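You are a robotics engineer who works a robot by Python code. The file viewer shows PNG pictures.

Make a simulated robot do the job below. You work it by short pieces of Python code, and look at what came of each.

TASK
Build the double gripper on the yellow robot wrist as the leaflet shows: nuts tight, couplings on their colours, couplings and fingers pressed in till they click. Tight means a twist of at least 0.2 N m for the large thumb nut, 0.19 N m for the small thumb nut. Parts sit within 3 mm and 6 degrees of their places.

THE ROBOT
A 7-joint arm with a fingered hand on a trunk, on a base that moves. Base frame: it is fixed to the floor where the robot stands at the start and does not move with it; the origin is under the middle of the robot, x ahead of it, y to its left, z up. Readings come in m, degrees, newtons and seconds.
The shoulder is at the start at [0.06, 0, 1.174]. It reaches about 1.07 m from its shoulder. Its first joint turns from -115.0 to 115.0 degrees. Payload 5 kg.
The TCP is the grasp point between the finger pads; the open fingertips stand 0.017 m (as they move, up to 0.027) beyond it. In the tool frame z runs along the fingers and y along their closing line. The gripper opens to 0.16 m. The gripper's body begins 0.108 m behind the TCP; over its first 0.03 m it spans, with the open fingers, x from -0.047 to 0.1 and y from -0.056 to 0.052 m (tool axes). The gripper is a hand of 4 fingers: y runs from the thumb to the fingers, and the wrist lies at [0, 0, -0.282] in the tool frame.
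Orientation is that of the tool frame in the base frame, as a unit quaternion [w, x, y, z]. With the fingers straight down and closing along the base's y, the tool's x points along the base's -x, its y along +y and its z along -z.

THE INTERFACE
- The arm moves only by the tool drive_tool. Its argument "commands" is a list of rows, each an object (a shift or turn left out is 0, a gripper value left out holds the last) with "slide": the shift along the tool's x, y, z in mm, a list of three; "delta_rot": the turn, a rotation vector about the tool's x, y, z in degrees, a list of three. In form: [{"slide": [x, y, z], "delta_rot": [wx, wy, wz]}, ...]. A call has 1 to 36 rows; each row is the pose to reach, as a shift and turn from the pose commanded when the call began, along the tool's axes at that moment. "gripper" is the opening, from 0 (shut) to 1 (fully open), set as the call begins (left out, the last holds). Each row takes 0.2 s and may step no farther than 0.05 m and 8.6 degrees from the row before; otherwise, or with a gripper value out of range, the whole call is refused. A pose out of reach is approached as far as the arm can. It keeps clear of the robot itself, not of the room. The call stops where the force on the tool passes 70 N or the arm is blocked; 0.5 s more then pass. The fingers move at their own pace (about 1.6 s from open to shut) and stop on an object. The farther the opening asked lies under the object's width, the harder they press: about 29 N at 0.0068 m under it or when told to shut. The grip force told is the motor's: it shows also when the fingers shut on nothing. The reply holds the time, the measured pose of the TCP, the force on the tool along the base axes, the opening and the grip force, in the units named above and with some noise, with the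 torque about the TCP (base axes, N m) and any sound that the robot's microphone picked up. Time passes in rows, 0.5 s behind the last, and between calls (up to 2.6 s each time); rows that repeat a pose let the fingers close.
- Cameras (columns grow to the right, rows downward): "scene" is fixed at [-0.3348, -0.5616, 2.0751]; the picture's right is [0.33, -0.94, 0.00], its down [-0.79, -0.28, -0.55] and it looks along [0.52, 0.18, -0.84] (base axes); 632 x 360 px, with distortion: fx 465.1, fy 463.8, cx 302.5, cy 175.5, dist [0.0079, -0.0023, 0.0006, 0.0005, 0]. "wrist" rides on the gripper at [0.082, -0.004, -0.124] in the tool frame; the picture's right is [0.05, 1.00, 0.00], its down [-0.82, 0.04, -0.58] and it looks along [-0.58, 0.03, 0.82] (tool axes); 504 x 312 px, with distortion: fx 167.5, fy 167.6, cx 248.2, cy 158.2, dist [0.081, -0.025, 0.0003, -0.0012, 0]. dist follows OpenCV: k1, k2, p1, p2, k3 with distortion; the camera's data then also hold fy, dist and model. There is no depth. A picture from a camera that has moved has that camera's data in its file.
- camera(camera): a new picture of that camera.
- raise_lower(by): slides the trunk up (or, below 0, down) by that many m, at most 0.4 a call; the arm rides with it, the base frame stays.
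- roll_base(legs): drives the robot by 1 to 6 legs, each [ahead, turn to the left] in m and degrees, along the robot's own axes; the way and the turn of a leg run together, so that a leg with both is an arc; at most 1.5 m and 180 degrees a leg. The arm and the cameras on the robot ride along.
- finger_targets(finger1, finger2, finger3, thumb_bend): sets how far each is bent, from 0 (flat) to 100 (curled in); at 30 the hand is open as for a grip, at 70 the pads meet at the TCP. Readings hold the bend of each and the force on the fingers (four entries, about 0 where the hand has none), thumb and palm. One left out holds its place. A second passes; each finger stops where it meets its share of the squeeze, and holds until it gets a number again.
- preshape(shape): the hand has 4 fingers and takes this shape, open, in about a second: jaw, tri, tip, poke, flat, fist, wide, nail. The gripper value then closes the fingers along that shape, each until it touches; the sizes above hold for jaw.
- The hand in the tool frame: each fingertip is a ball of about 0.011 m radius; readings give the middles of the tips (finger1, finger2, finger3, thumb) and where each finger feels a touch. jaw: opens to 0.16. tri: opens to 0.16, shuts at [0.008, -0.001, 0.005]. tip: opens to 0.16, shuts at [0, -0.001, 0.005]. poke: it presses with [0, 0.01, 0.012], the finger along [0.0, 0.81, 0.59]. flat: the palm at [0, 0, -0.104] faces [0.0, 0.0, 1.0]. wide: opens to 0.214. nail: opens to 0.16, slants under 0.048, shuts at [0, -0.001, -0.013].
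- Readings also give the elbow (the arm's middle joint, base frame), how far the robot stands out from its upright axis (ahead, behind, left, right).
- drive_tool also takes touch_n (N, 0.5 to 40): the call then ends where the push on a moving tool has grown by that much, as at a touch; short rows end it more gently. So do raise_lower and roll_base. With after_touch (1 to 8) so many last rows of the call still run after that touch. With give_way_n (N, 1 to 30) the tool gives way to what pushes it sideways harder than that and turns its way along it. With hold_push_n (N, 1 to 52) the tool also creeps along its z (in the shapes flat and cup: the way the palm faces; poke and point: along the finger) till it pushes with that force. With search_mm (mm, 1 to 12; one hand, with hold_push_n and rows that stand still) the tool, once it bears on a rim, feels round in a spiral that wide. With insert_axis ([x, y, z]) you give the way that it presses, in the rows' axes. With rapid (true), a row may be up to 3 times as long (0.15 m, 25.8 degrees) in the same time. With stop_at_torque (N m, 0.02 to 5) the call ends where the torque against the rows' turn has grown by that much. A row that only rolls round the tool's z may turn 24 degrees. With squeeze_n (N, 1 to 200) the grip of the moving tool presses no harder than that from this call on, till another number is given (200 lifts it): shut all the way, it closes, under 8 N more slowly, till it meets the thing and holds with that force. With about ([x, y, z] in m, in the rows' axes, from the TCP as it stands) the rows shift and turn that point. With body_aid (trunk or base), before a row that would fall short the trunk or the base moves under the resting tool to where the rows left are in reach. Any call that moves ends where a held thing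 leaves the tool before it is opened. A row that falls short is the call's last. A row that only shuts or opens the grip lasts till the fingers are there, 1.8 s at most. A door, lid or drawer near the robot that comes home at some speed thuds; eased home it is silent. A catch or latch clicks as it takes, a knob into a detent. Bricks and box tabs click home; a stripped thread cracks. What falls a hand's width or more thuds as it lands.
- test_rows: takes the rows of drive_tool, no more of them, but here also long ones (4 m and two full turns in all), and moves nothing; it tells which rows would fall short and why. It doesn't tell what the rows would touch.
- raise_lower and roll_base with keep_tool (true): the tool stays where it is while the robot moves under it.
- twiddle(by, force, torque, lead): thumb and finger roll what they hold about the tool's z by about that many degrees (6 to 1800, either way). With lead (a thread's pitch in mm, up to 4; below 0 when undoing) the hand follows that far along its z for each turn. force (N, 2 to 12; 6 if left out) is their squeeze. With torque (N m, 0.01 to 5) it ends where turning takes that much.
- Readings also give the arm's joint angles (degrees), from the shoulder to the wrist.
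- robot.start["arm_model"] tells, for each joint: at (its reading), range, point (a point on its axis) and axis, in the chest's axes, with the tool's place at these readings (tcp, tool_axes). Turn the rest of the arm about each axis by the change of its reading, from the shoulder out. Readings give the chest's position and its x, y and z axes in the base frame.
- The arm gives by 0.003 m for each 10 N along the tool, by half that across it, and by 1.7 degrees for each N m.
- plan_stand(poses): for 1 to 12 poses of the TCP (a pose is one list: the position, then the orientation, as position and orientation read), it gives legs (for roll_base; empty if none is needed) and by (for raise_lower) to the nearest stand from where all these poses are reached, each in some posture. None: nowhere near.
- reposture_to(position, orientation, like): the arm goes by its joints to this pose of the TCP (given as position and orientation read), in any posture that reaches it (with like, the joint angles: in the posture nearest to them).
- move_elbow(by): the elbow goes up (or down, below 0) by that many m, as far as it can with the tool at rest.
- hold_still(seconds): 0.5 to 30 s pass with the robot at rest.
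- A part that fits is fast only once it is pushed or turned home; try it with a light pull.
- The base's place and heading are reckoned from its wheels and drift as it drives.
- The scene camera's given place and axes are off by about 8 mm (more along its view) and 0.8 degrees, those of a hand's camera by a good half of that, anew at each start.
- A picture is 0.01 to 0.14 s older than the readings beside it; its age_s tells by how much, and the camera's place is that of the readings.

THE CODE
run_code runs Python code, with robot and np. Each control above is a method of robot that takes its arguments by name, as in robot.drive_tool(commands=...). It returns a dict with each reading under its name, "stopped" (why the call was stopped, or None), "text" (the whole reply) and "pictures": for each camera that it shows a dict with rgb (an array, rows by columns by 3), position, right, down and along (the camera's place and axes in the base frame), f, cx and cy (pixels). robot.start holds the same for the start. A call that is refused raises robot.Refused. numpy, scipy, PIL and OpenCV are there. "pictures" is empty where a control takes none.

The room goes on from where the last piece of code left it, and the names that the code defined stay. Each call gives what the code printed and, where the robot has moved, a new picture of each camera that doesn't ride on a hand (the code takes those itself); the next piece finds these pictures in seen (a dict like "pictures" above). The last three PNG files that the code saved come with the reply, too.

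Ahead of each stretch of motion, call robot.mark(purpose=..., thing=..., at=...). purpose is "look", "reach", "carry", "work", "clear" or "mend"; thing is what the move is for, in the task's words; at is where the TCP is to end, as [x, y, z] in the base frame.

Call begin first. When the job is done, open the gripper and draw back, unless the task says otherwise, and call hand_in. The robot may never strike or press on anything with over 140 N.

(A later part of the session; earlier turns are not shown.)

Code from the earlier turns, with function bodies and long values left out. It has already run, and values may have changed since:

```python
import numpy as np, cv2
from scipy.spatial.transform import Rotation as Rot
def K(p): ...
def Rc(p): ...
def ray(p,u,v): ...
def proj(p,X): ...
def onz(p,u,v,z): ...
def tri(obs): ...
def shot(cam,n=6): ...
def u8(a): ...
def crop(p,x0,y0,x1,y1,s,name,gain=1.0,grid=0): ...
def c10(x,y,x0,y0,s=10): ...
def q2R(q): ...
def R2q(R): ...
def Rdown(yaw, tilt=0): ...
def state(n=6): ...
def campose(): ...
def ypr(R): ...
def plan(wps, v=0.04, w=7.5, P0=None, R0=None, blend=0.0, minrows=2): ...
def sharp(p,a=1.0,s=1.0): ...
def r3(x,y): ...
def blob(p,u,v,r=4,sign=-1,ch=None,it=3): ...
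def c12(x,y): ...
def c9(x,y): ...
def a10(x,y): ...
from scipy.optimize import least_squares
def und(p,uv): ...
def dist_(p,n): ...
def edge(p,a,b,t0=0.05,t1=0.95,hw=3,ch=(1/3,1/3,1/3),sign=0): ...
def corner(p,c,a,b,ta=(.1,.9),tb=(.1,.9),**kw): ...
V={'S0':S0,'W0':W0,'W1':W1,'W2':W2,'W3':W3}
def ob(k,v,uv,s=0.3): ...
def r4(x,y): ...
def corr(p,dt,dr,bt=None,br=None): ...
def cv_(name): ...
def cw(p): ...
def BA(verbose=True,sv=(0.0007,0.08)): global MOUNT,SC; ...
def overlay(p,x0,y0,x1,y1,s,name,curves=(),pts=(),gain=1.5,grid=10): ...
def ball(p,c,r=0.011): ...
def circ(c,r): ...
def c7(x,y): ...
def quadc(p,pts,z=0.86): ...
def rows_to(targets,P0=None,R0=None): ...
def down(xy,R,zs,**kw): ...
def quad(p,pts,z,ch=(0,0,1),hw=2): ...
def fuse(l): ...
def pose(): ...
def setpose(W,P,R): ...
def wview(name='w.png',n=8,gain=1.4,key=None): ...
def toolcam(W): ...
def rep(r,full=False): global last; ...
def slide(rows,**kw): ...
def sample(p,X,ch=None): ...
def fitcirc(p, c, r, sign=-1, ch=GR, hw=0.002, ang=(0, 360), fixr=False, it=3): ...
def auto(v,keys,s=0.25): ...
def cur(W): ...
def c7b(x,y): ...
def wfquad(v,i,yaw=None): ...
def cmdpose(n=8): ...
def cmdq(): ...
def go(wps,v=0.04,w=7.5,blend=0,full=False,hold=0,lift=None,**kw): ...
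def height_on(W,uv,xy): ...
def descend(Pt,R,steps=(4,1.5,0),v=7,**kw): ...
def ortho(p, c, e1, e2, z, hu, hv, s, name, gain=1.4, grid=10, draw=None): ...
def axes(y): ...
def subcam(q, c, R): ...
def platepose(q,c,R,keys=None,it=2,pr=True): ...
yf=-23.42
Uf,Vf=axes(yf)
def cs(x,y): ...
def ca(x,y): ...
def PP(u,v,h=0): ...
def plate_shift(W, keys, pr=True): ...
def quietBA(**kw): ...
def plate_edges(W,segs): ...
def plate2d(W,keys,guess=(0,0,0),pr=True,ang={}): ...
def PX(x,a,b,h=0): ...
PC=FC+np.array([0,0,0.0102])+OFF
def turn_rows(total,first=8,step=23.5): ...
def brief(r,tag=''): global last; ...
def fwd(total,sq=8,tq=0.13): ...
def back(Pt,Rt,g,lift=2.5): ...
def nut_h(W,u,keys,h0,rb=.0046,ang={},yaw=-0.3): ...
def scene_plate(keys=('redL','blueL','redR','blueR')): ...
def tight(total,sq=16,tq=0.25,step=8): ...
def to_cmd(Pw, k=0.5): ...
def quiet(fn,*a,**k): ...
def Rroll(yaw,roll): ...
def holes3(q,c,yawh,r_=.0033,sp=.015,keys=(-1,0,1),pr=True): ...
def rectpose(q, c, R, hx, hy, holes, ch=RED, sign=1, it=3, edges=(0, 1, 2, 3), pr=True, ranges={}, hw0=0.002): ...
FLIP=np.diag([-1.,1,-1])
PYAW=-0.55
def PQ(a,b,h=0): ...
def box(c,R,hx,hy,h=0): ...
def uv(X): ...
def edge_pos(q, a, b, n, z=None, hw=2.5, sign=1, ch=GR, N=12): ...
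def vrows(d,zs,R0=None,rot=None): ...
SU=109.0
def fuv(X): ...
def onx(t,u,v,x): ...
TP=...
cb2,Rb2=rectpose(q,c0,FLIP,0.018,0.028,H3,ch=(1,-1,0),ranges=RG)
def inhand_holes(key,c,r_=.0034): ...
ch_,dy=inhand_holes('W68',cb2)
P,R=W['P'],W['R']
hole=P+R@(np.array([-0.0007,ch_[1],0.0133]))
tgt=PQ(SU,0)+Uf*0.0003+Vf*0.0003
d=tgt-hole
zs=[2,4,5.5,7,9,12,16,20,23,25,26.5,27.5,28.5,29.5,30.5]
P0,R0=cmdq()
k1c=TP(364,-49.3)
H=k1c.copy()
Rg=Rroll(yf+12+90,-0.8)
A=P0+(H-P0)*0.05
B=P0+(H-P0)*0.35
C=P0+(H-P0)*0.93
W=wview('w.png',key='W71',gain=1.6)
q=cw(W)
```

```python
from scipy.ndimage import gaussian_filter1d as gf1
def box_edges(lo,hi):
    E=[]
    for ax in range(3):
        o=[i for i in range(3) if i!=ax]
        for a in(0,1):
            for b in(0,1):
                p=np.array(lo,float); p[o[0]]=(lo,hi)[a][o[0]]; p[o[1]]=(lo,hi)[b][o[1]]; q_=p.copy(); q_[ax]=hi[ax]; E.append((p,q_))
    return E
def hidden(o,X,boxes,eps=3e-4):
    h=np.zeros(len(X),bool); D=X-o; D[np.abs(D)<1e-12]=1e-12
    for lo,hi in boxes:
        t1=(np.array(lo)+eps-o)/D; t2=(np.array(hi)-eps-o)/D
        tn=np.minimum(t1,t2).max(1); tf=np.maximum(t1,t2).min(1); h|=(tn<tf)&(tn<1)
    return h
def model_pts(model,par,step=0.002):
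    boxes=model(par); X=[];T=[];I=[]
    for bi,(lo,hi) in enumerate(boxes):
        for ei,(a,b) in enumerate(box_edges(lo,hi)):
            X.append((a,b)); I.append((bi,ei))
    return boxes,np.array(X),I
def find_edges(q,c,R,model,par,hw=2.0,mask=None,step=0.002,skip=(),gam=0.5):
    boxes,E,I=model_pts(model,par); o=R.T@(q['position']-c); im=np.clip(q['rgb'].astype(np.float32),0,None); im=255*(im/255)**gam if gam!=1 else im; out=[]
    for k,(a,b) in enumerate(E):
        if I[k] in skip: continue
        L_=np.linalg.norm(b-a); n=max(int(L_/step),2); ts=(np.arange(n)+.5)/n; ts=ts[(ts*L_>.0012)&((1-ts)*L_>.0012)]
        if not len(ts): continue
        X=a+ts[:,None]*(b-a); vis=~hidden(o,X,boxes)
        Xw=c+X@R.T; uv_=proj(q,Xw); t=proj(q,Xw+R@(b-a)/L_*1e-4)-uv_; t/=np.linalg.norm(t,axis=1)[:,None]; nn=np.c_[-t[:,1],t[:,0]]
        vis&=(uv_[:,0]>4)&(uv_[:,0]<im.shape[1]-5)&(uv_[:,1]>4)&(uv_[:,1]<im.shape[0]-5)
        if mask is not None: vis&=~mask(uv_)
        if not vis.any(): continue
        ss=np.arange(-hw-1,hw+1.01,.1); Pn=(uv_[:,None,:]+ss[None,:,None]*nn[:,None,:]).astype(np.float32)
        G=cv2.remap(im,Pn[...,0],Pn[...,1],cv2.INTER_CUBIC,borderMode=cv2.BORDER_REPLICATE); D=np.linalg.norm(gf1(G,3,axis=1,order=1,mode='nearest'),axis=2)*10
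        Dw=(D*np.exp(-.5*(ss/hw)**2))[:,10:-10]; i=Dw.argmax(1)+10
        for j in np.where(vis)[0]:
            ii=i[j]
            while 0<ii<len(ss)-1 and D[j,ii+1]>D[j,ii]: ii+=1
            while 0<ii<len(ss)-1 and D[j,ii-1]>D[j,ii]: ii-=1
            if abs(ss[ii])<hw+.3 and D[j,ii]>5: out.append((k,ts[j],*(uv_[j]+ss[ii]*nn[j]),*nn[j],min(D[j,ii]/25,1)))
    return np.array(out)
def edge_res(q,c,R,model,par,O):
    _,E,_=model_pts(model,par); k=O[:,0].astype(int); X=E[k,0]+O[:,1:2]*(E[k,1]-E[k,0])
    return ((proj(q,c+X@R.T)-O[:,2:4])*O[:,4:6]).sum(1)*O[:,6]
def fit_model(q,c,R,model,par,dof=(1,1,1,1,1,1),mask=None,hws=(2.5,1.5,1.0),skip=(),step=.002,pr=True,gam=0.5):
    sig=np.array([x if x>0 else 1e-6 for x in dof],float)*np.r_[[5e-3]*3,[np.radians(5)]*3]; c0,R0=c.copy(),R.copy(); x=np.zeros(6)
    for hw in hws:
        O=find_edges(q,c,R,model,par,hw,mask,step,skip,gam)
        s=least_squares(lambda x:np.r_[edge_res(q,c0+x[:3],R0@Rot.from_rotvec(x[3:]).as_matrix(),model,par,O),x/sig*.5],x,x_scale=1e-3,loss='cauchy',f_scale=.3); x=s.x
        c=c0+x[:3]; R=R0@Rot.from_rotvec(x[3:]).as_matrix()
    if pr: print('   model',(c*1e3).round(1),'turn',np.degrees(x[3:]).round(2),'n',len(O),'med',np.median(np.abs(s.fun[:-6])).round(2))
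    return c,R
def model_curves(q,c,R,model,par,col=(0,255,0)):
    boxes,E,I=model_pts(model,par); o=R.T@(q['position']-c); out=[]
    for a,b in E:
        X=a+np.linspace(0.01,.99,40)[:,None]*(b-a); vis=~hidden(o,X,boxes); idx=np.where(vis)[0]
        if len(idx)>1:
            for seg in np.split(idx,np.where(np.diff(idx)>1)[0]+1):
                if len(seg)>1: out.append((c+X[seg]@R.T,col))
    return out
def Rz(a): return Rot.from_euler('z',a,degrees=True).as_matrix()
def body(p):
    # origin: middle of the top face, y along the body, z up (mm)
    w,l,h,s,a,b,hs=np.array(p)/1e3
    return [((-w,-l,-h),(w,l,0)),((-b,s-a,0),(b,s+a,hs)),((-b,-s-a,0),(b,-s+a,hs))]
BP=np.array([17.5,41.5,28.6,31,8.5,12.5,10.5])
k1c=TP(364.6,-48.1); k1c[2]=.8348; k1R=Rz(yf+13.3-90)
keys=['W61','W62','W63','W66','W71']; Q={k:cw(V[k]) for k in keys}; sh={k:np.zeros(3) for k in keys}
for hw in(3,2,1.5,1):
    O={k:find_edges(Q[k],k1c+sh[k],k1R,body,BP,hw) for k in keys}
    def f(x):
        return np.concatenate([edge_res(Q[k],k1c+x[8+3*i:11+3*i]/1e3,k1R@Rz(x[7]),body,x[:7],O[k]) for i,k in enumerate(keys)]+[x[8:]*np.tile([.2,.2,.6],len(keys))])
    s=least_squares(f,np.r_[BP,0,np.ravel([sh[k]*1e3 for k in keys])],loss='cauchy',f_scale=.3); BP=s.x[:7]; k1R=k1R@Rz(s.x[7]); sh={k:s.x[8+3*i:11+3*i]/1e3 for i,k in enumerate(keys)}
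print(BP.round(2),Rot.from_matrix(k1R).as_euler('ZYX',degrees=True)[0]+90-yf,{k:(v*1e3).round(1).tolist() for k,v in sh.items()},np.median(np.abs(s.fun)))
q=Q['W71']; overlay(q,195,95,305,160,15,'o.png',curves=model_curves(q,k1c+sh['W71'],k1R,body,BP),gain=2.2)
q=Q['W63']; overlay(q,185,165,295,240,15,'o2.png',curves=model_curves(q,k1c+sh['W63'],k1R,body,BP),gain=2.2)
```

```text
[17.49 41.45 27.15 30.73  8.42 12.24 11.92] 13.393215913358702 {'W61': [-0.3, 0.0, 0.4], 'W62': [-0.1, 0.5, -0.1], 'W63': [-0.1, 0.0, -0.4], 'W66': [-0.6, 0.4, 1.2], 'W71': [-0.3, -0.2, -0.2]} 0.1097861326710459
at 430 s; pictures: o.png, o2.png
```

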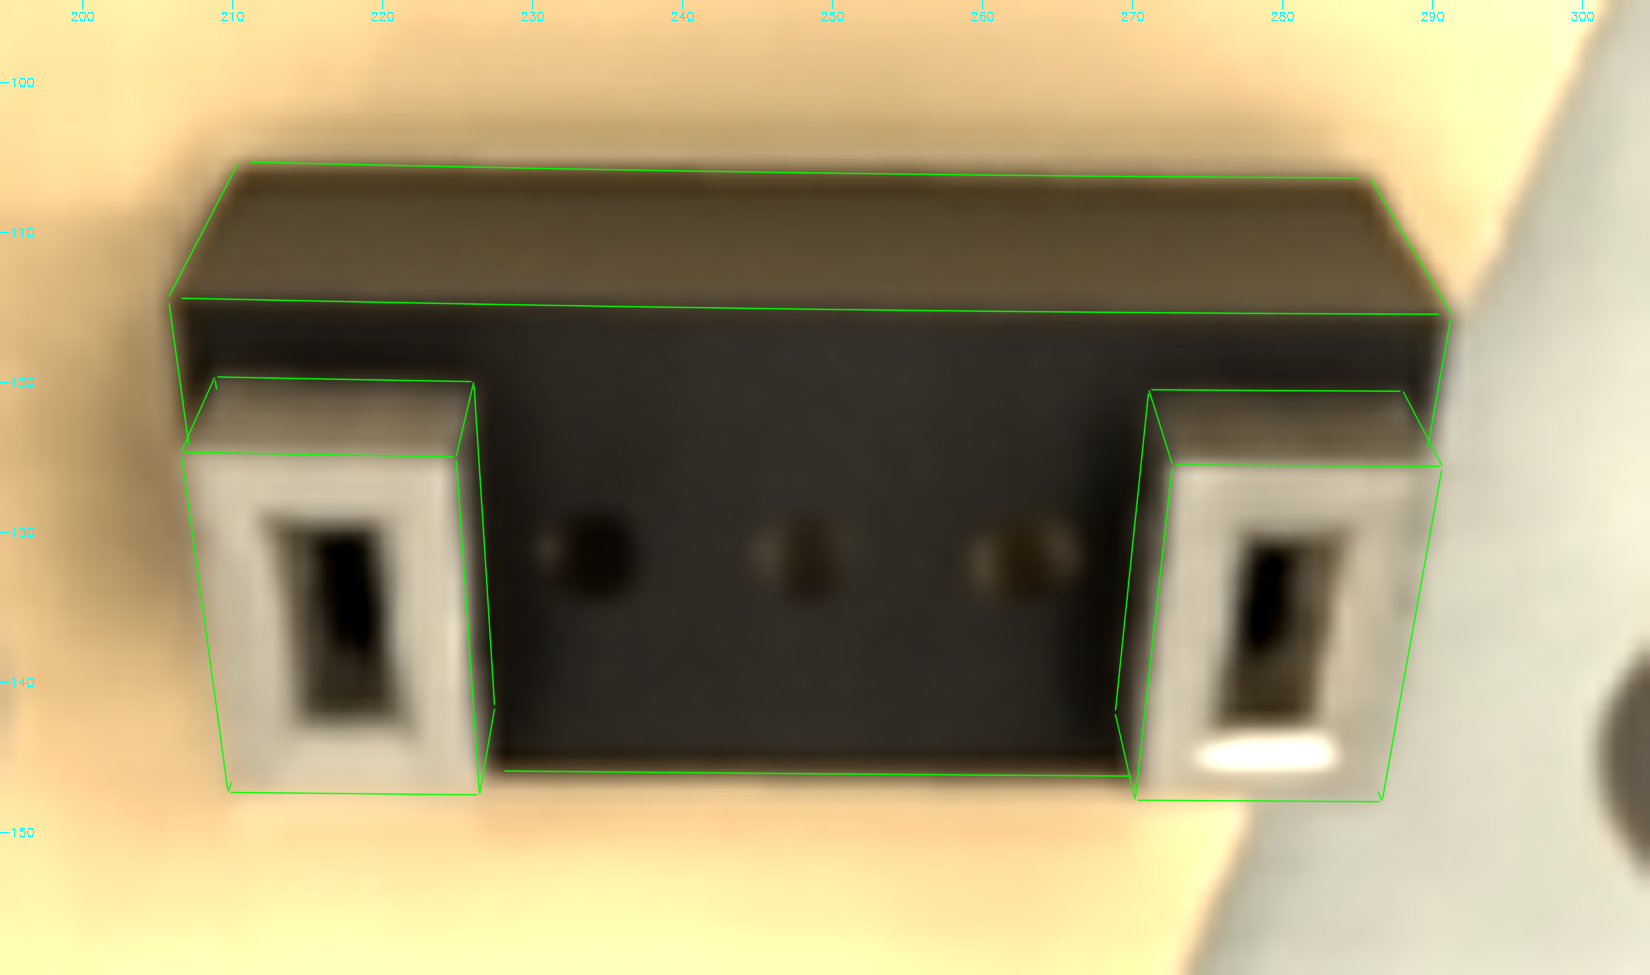

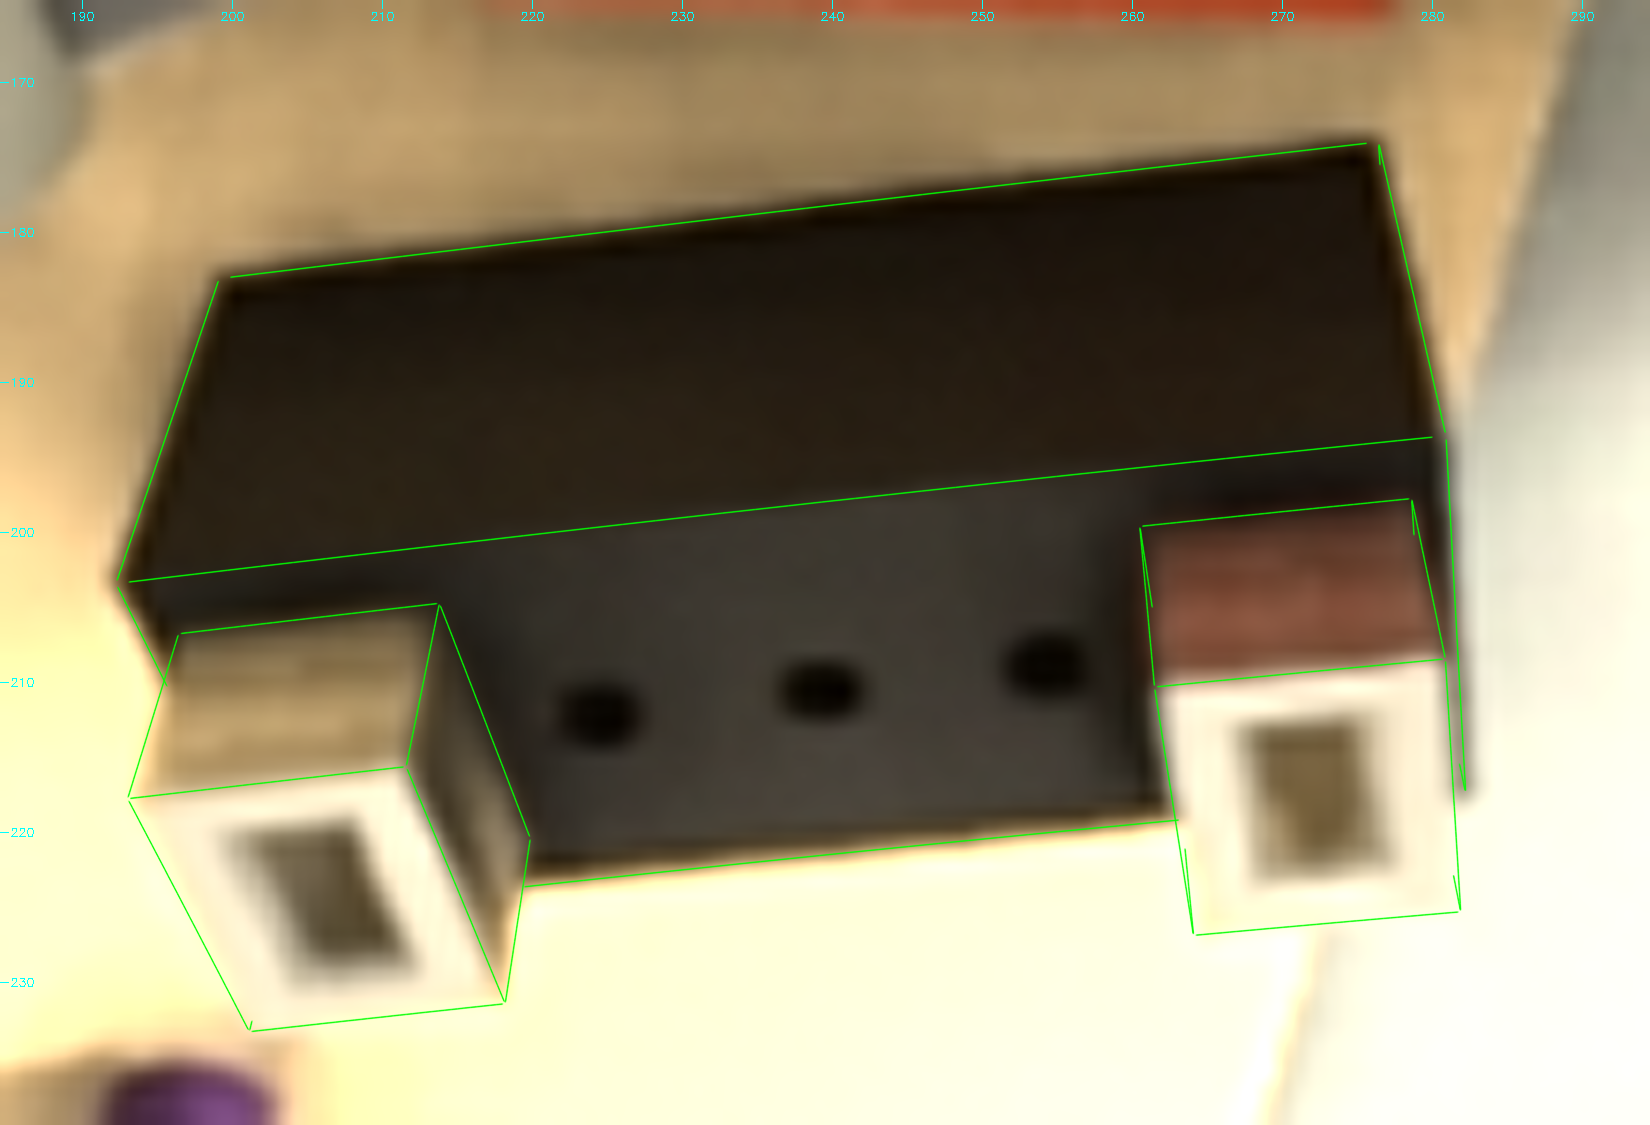

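```python
def grasp_at(W,C,Rg,tool_pt,zs_end=(5,2,0),v=8,**kw):
    # C: world point (in this view's frame) that shall come to tool_pt
    P0,R0=cmdq(); T=C-Rg@np.array(tool_pt); d=T-W['P']; dz=-d[2]*1e3; d[2]=0
    rot=np.degrees(Rot.from_matrix(R0.T@Rg).as_rotvec()); top=dz-zs_end[0]; n=max(int(np.ceil(top/v)),1)
    zs=list(np.arange(1,n+1)/n*top)+[dz-s for s in zs_end[1:]]
    rows=vrows(d,zs,R0,rot)
    if np.linalg.norm(d)>0.002 or np.linalg.norm(rot)>4: rows=vrows(d*.6,[zs[0]*.3],R0,rot*.6)+rows
    print('shift',(d*1e3).round(1),'down',round(dz,1),'rot',rot.round(1))
    return rep(robot.drive_tool(commands=rows,**kw))
def shut(sq,n=2): return rep(robot.drive_tool(commands=[{'slide':[0,0,0]}]*n,gripper=0,squeeze_n=sq))
W=V['W71']; C=k1c+sh['W71']-[0,0,.009]
Rg=Rroll(yf+13.4+90,-1.0)
r=grasp_at(W,C,Rg,[-0.0003,-0.0016,0.0055],gripper=0.57,touch_n=3)
if not r['stopped']: r=shut(10)
W=wview('w.png',key='W72',gain=1.6); q=toolcam(W)
c0=W['R'].T@(k1c-W['P']); print(c0*1e3)
cb,Rb=fit_model(q,c0,FLIP,body,BP)
overlay(q,180,100,320,185,12,'o.png',curves=model_curves(q,cb,Rb,body,BP),gain=2.2)
```

```text
shift [-1.1  1.7  0. ] down 35.3 rot [-0.2 -0.2 -1.4]
t 432.3 P [ 0.1932 -0.61    0.8315] ypr [79.9  -0.25  1.03] F [-0.2, 0.1, 1.1] T [0.02, 0.0, 0.0] w 0.0935 gf 0.1 J [11.1, 58.0, -40.2, 91.9, 30.8, 56.4, 68.9]
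   tips [-0.0006, 0.0561, 0.0073] [-0.0003, -0.0586, 0.0055] ff [0.1, 0.0, 0.0, 0.0, 0.0, 0.0]
t 434.0 P [ 0.1927 -0.6091  0.8306] ypr [79.86 -0.14  1.1 ] F [-0.6, 0.4, -0.5] T [0.05, -0.01, -0.01] w 0.0778 gf 10.0 J [11.1, 58.1, -40.2, 91.9, 30.8, 56.4, 68.9]
   tips [0.0002, 0.0479, 0.006] [0.0006, -0.0534, 0.0041] ff [0.0, 10.1, 0.0, 0.0, 10.3, 0.0]
    mean force: [0.26, -0.06, -0.19]
    touch: [-, [-0.0002, 0.0405, 0.0061], -, [0.0004, -0.0442, 0.0036]]
[ 2.37373077 -3.5561414  -4.2450992 ]
   model [ 1.3 -2.1 -5.1] turn [-1.21  0.36  0.03] n 237 med 0.11
at 434 s; pictures: scene, w.png, o.png
```

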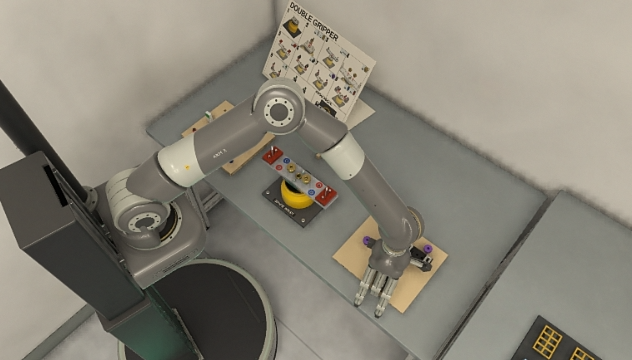

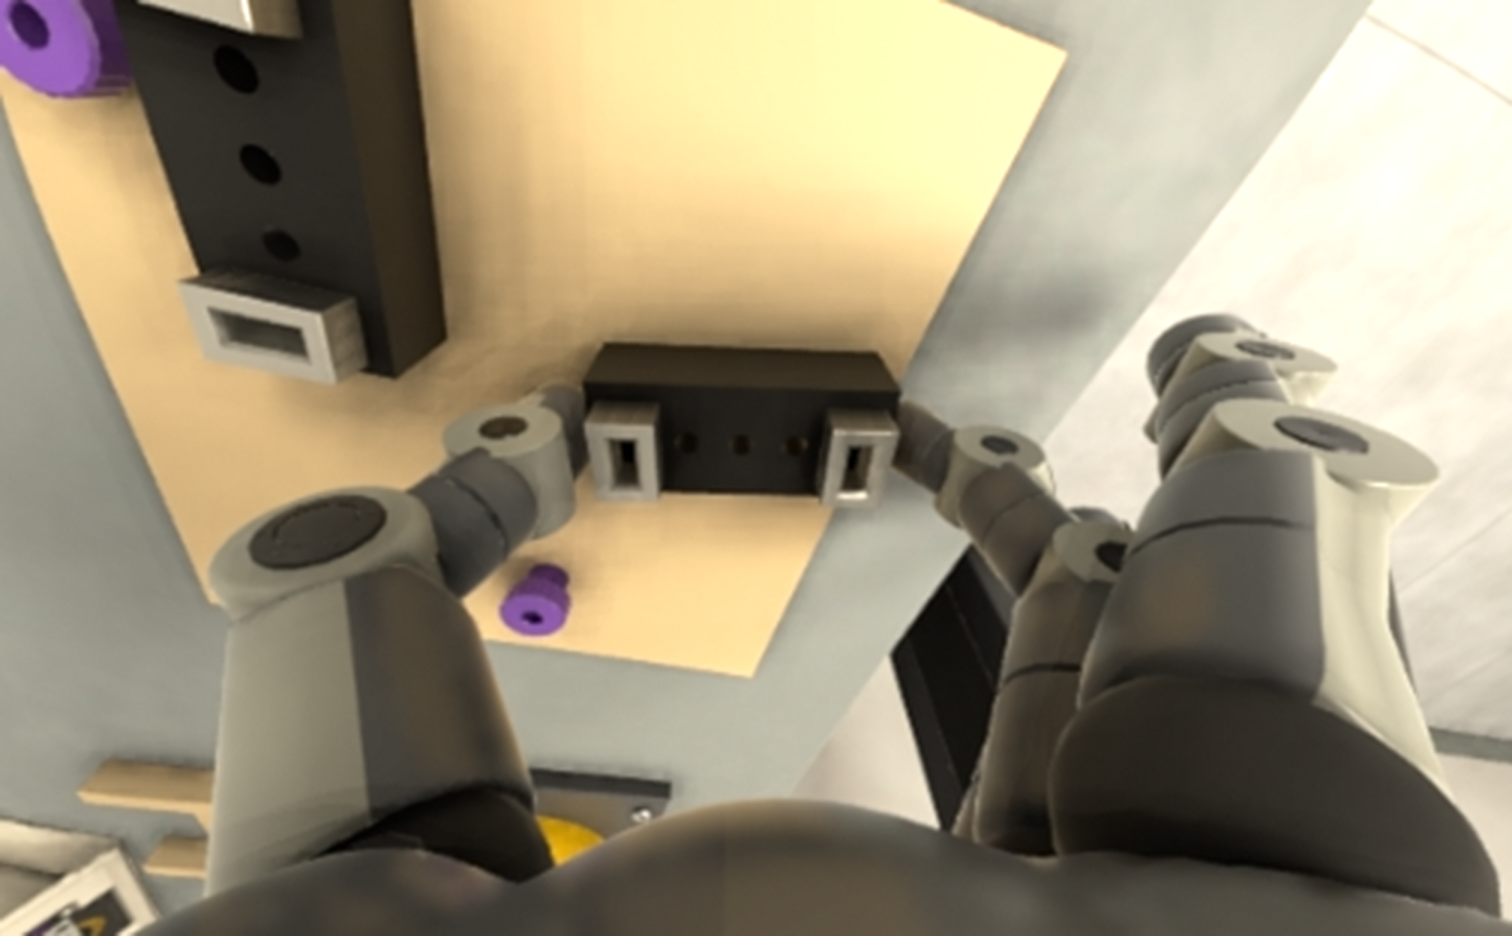

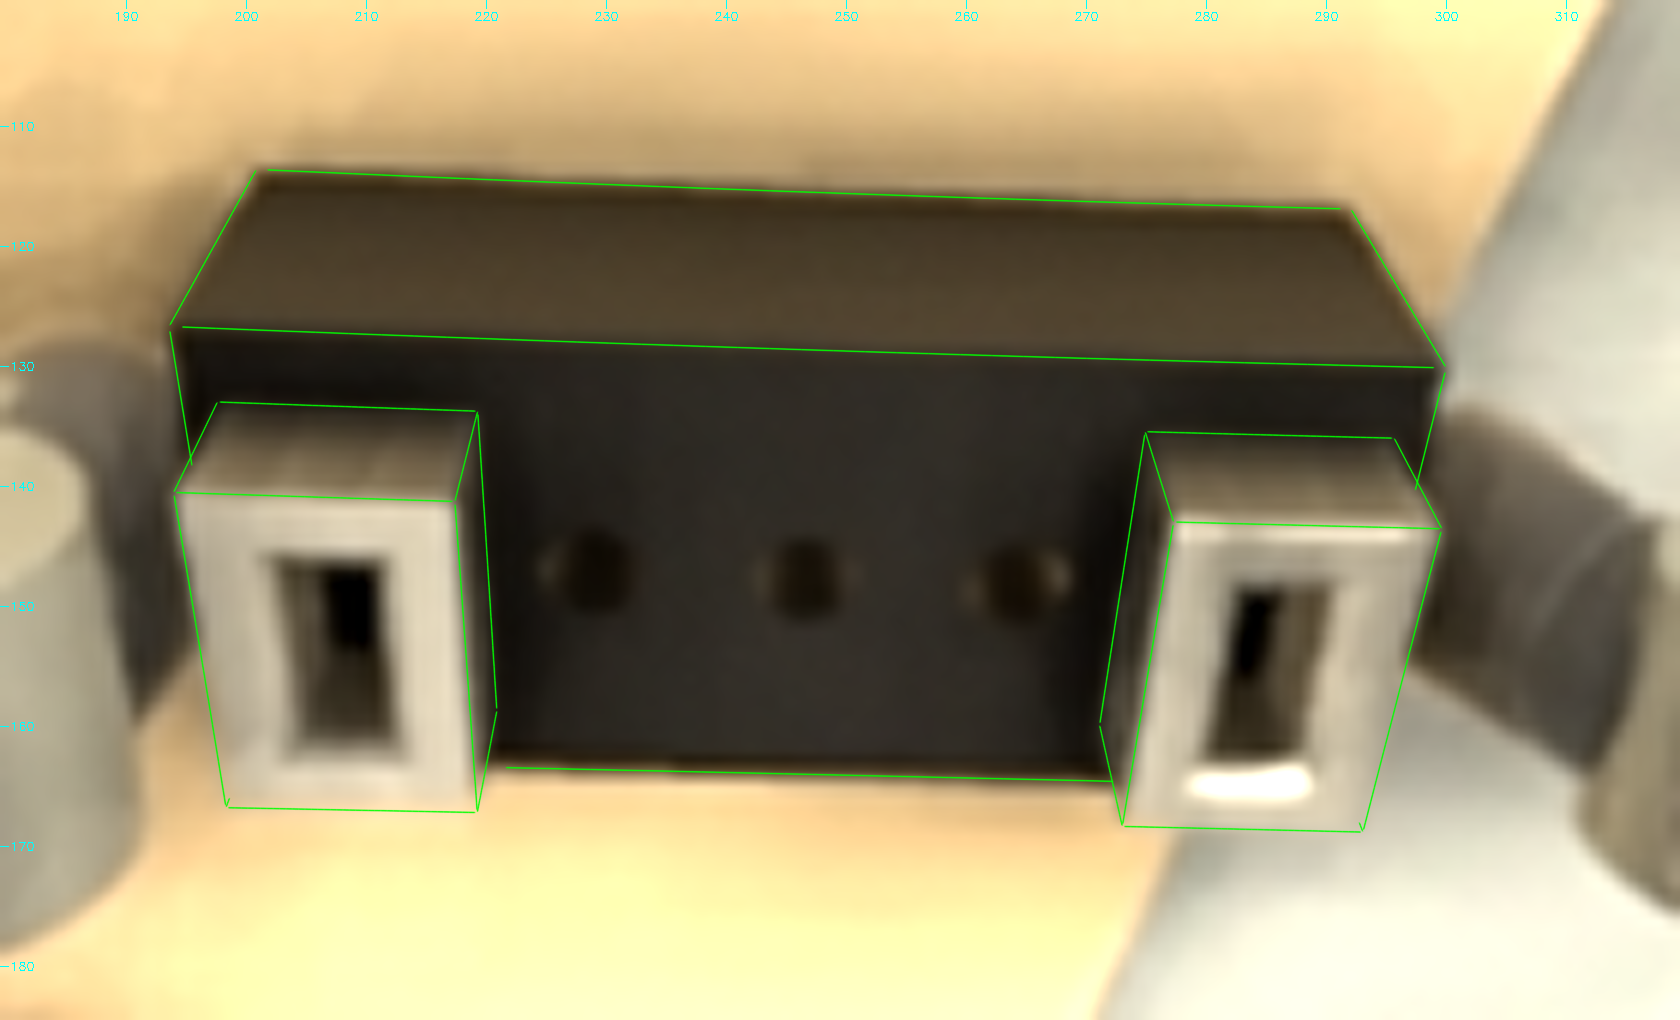

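```python
P0,R0=cmdq()
BH=0.0278
Rt=Rroll(yf+PYAW+90,-1.2)
T=PQ(SU,0,60.5)-Rt@(cb+[0,0,BH])
robot.mark(purpose='carry',thing='black gripper body',at=[float(T[0]),float(T[1]),0.9455])
A=P0+(T-P0)*0.06; A[2]=0.91
B=P0+(T-P0)*0.55; B[2]=1.0
C=P0+(T-P0)*0.93; C[2]=1.007
r=go([(A,Rroll(79,-1.2)),(B,Rroll(70,-1.2)),(C,Rt),(T,Rt)],v=0.028,w=4,blend=2,lift=[3,10,22])
W=wview('w.png',key='W73',gain=1.5); q=toolcam(W)
cb,Rb=fit_model(q,cb,FLIP,body,BP)
overlay(q,180,80,320,200,10,'o.png',curves=model_curves(q,cb,Rb,body,BP),gain=1.8)
q=cw(W)
dr=[(circ(PQ(SU,v_,12),0.003),(0,255,0)) for v_ in(-15,0,15)]+[(np.array([PQ(91,28,12),PQ(SU+18,28,12),PQ(SU+18,-28,12),PQ(91,-28,12)]),(255,0,255))]
ortho(q,PP(110,0),Uf,Vf,PC[2]+.012,30,36,14,'o2.png',draw=dr,gain=1.3)
```

```text
t 438.1 P [ 0.3371 -0.394   0.9933] ypr [66.24  0.15  0.98] F [-1.0, -0.5, -2.3] T [0.02, 0.0, 0.03] w 0.0778 gf 9.6 J [-35.5, 32.4, -60.9, 116.9, 18.8, 61.3, 106.3]
   tips [0.0002, 0.0479, 0.006] [0.0006, -0.0534, 0.0041] ff [0.0, 9.7, 0.0, 0.0, 9.6, 0.1]
    touch: [-, [0.0, 0.0398, 0.0057], -, [-0.0005, -0.0444, 0.0039]]
    err to target (mm) [-2.7 -0.1 -0.4]
   model [ 1.4 -2.1 -4.8] turn [-1.55 -0.16 -0.06] n 231 med 0.17
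at 438 s; pictures: scene, w.png, o.png, o2.png
```

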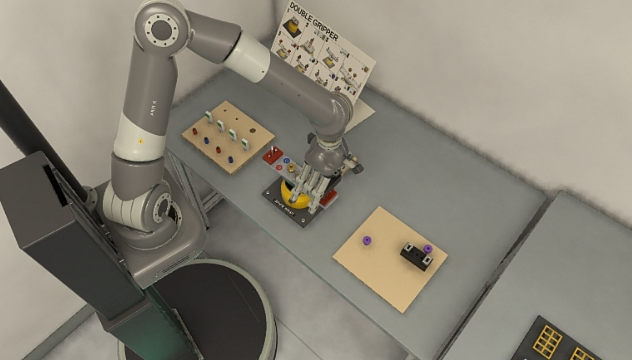

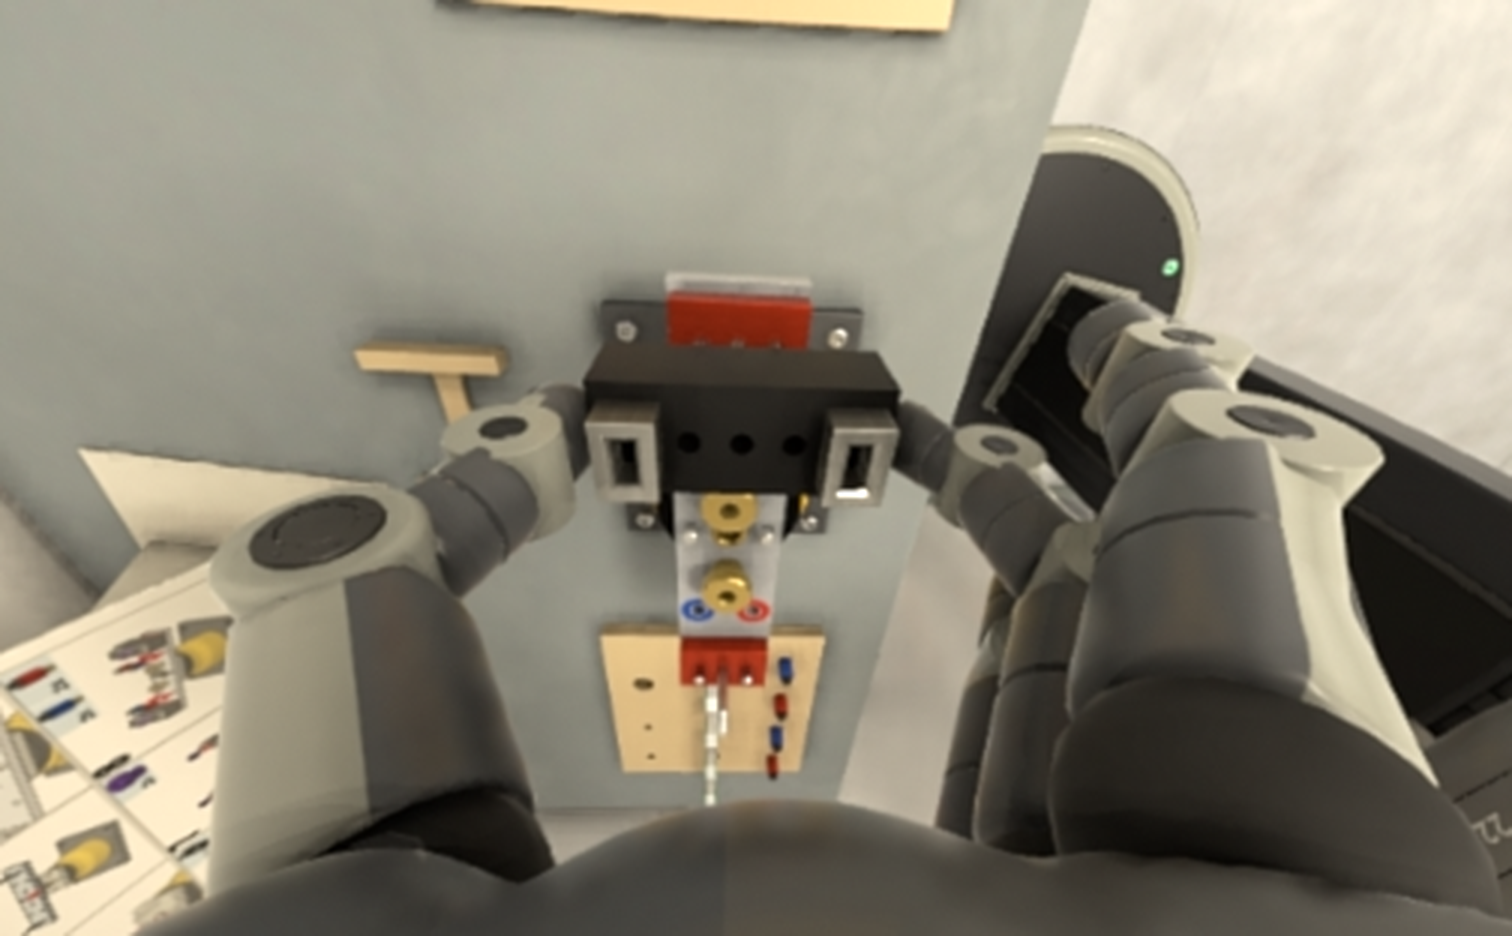

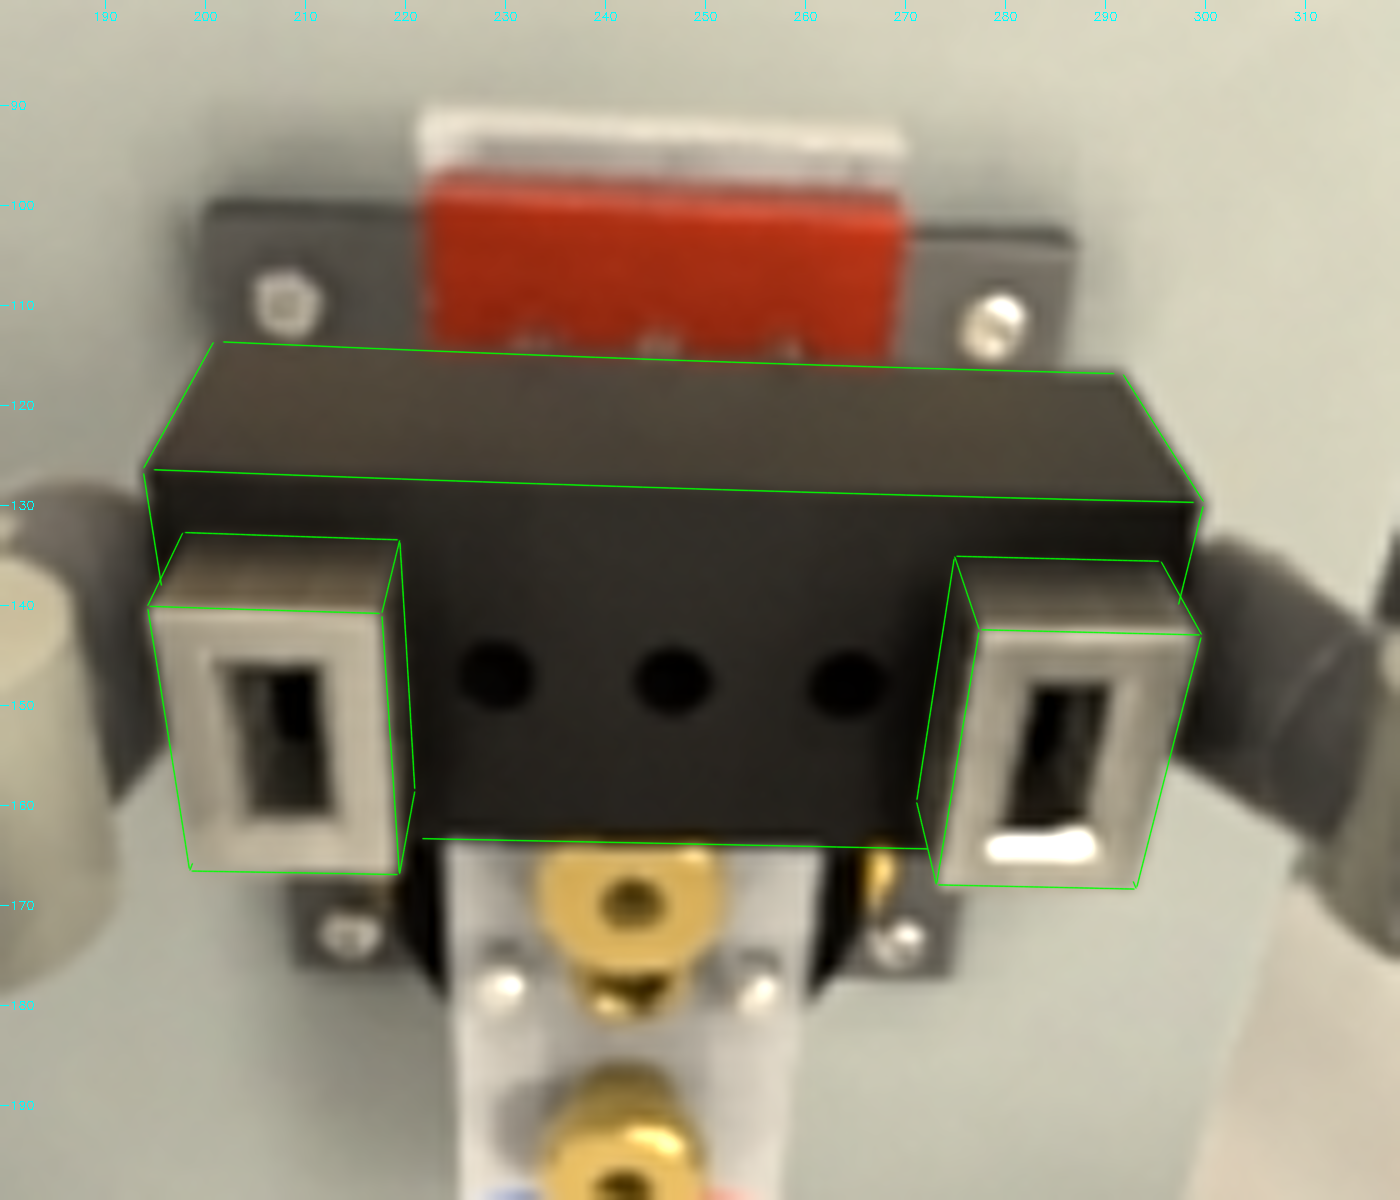

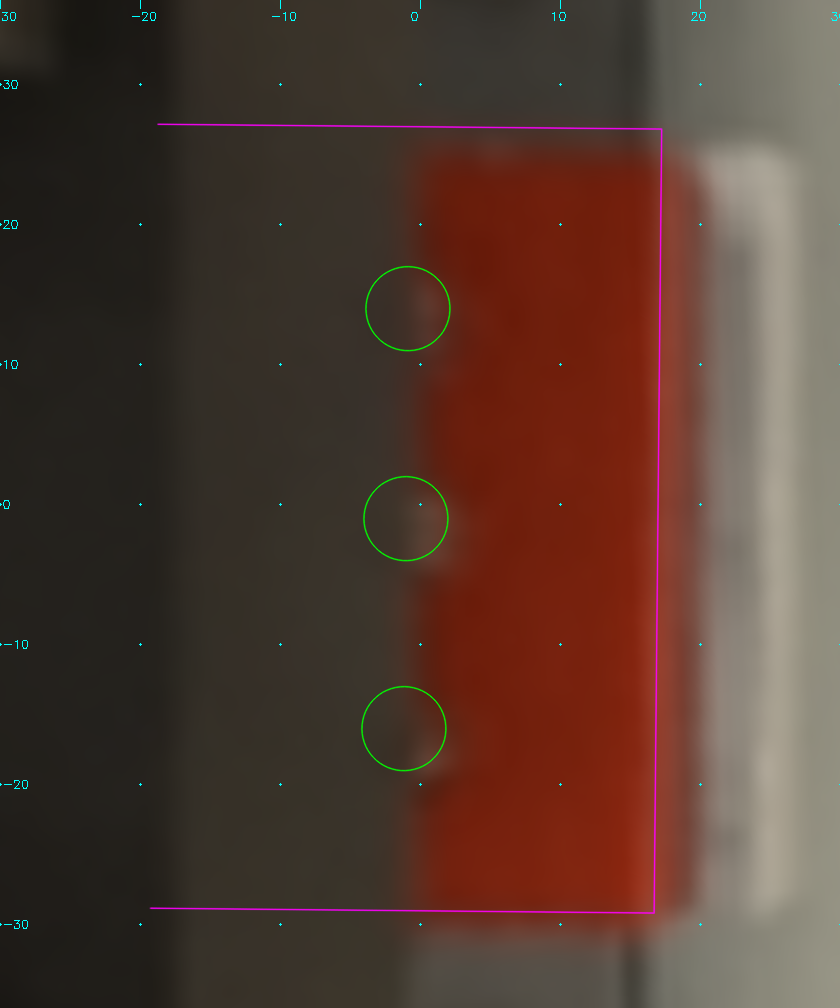

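```python
W=V['W73']; P,R=W['P'],W['R']; q=cw(W)
print('far',edge_pos(q,PQ(113,28,12),PQ(125,28,12),Vf,sign=-1,hw=3.5,ch=(1,-.5,-.5)),'near',edge_pos(q,PQ(113,-28,12),PQ(125,-28,12),Vf,hw=3.5,ch=(1,-.5,-.5)))
print('body in world',Rot.from_matrix(R@Rb).as_euler('ZYX',degrees=True).round(2),'want',yf+PYAW+90)
hole=P+R@(cb+Rb@np.array([0,0,-BH])); tgt=PQ(SU,0)+Uf*0.0003-Vf*0.0016
d=tgt-hole; print('d uv',d@Uf*1e3,d@Vf*1e3,'height',-d[2]*1e3); d[2]=0
P0,R0=cmdq()
zs=[0.3,1.2,2.5,4,5.5,7,8.5,10.5,13,16,20,24,28,32,35]
r=rep(robot.drive_tool(commands=vrows(d,zs,R0,rot=[0,0,0.15]),touch_n=2.2))
W=wview('w.png',key='W74'); q=toolcam(W)
overlay(q,180,80,320,200,9,'o.png',curves=model_curves(q,cb,Rb,body,BP),gain=1.8)
print('bottom over plate',(W['P'][2]-cb[2]-BH-PC[2])*1e3)
```

```text
far (np.float64(-1.3562500000000002), np.float64(-0.5687499999999999)) near (np.float64(-1.1812500000000001), np.float64(-0.08076923076923075))
body in world [ 6.618e+01 -1.000e-02 -5.700e-01] want 66.03
d uv -0.9250709565684898 0.11516583881619355 height 59.75951102386079
t 441.5 P [ 0.3378 -0.3928  0.9659] ypr [65.87  0.17  1.04] F [-0.9, -1.3, -2.0] T [0.02, -0.01, 0.03] w 0.0778 gf 9.6 J [-33.4, 35.0, -58.1, 117.8, 23.1, 58.2, 105.3]
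   tips [0.0002, 0.0479, 0.006] [0.0006, -0.0534, 0.0041] ff [0.1, 9.9, 0.0, 0.0, 10.0, 0.0]
    touch: [-, [0.0004, 0.0393, 0.0058], -, [0.0003, -0.0438, 0.0037]]
    stopped in row 15: the force on the tool changed by as much as was asked; the commanded pose now lies on the row's line, as far along as the tool got
bottom over plate 32.35974830534693
at 442 s; pictures: scene, w.png, o.png
```

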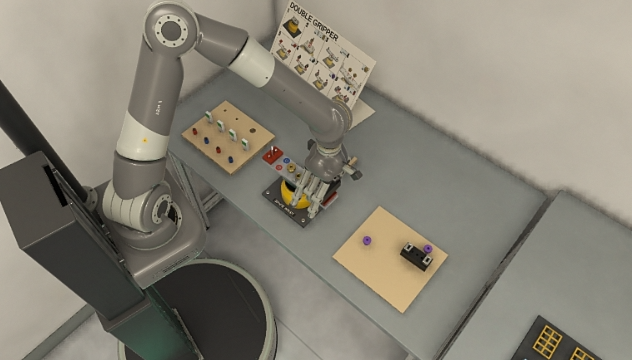

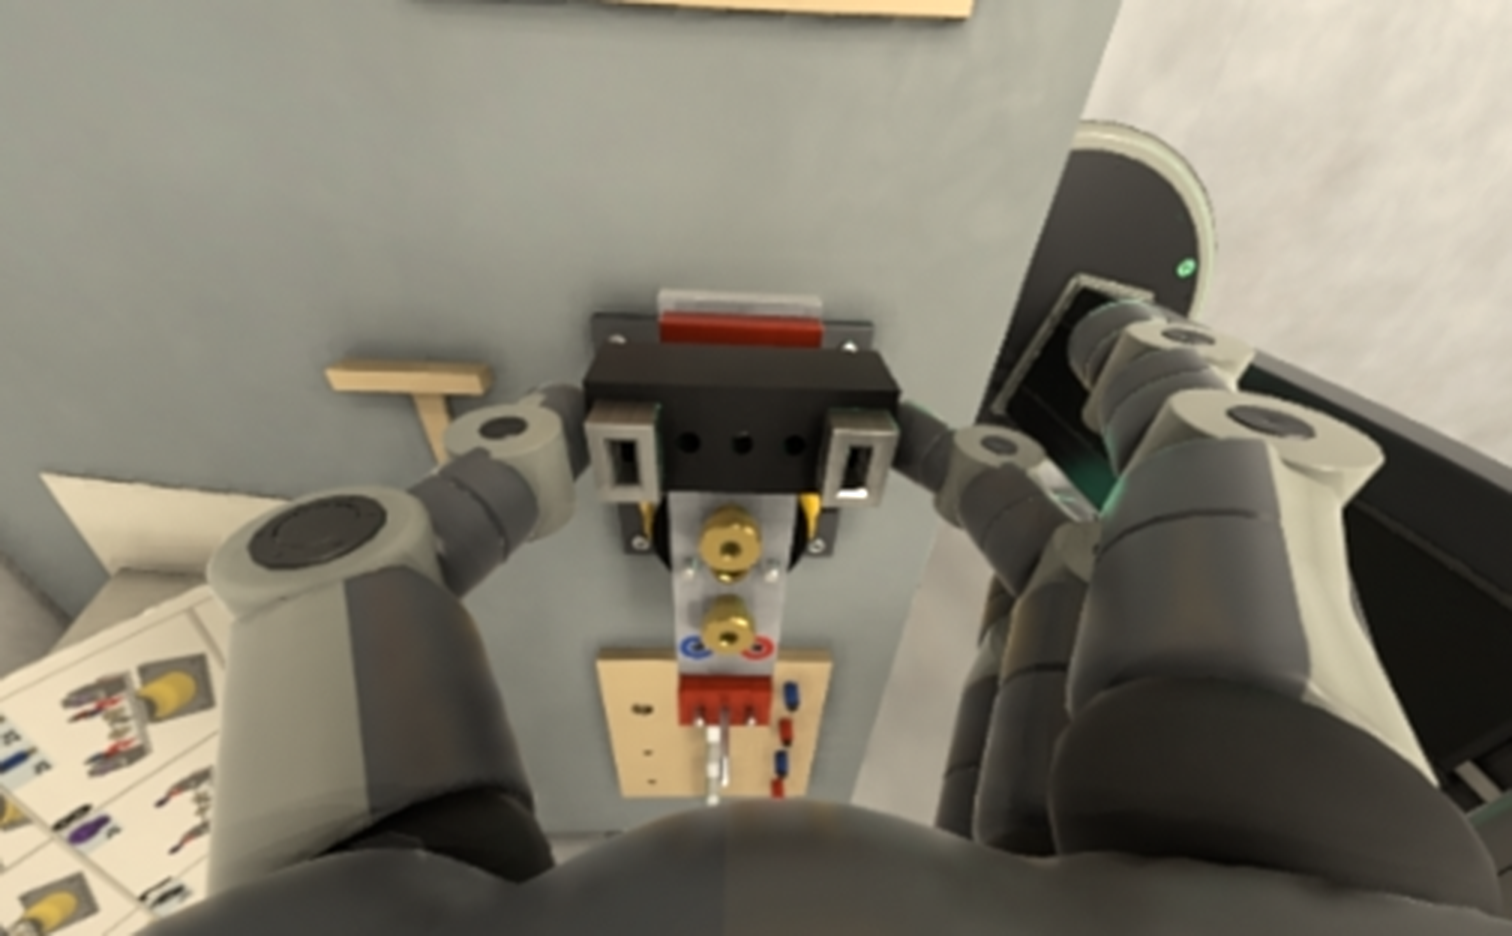

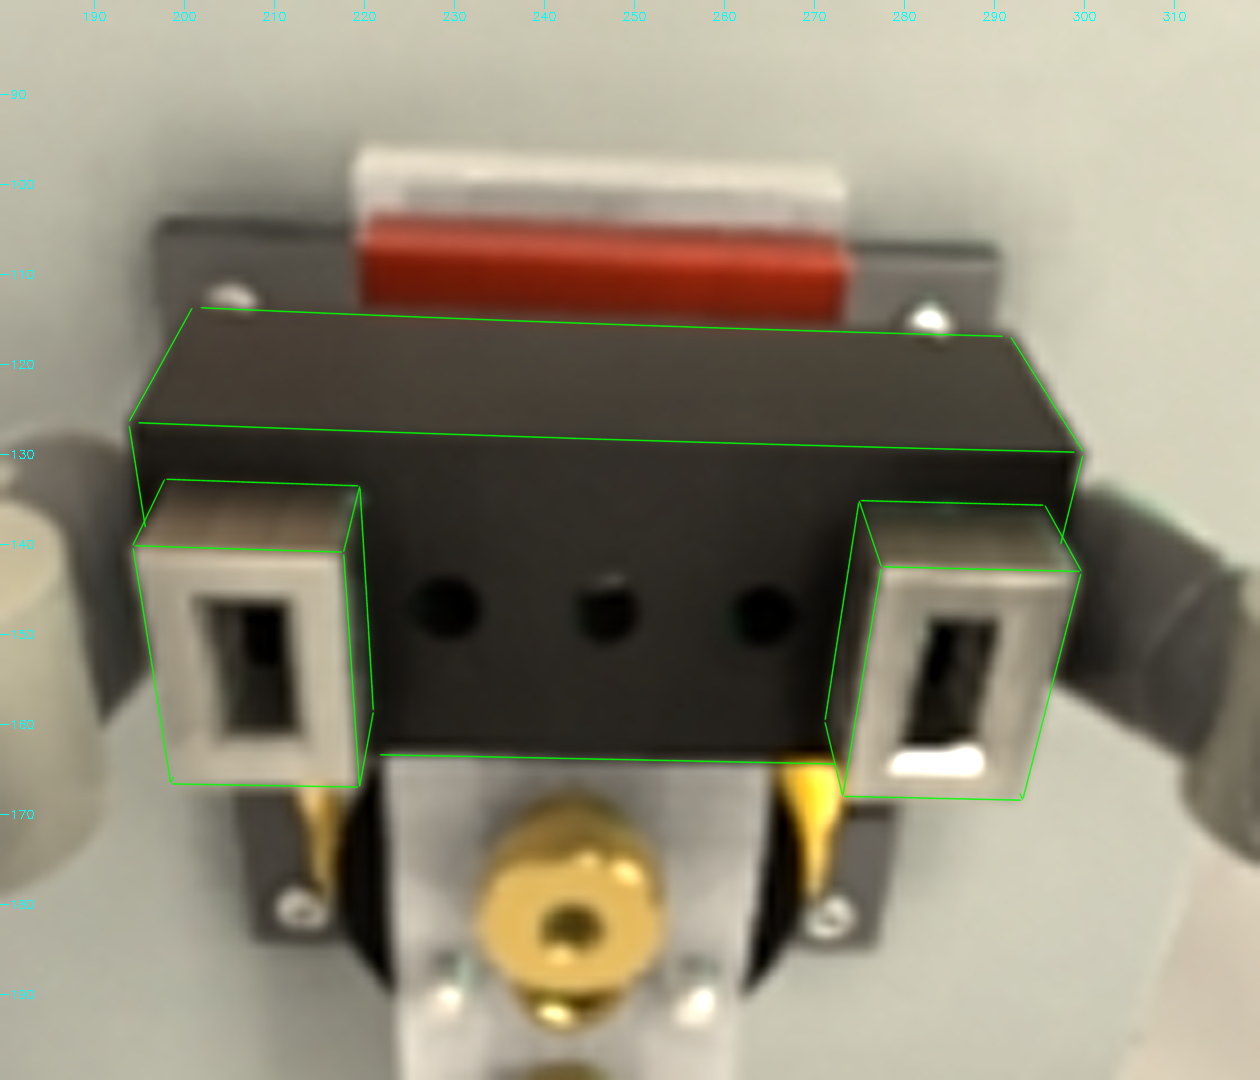

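```python
zs=[2,5,8,10,11.5,13,15,17,18.5,19.7,20.7,21.7,22.7]
r=rep(robot.drive_tool(commands=vrows(Uf*0.0004,zs),touch_n=3.5))
W=wview('w.png',key='W75'); q=toolcam(W)
cb_,Rb_=fit_model(q,cb,FLIP,body,BP)
overlay(q,180,80,320,200,9,'o.png',curves=model_curves(q,cb,Rb,body,BP),gain=1.8)
print('bottom over plate',(W['P'][2]-cb_[2]-BH-PC[2])*1e3)
```

```text
t 444.7 P [ 0.3396 -0.3942  0.9474] ypr [65.81  0.08  1.1 ] F [-0.1, -0.3, -1.4] T [0.01, 0.07, 0.01] w 0.0778 gf 9.4 J [-31.8, 36.9, -56.0, 118.1, 26.1, 56.2, 104.3]
   tips [0.0002, 0.0479, 0.006] [0.0006, -0.0534, 0.0041] ff [0.1, 10.2, 0.0, 0.0, 10.0, 0.0]
    touch: [-, [0.0002, 0.0403, 0.0061], -, [-0.0003, -0.0438, 0.0044]]
    stopped in row 13: the force on the tool changed by as much as was asked; the commanded pose now lies on the row's line, as far along as the tool got
   model [ 1.5 -2.1 -5. ] turn [-1.58  0.13 -0.11] n 233 med 0.11
bottom over plate 14.05616378779051
at 445 s; pictures: scene, w.png, o.png
```

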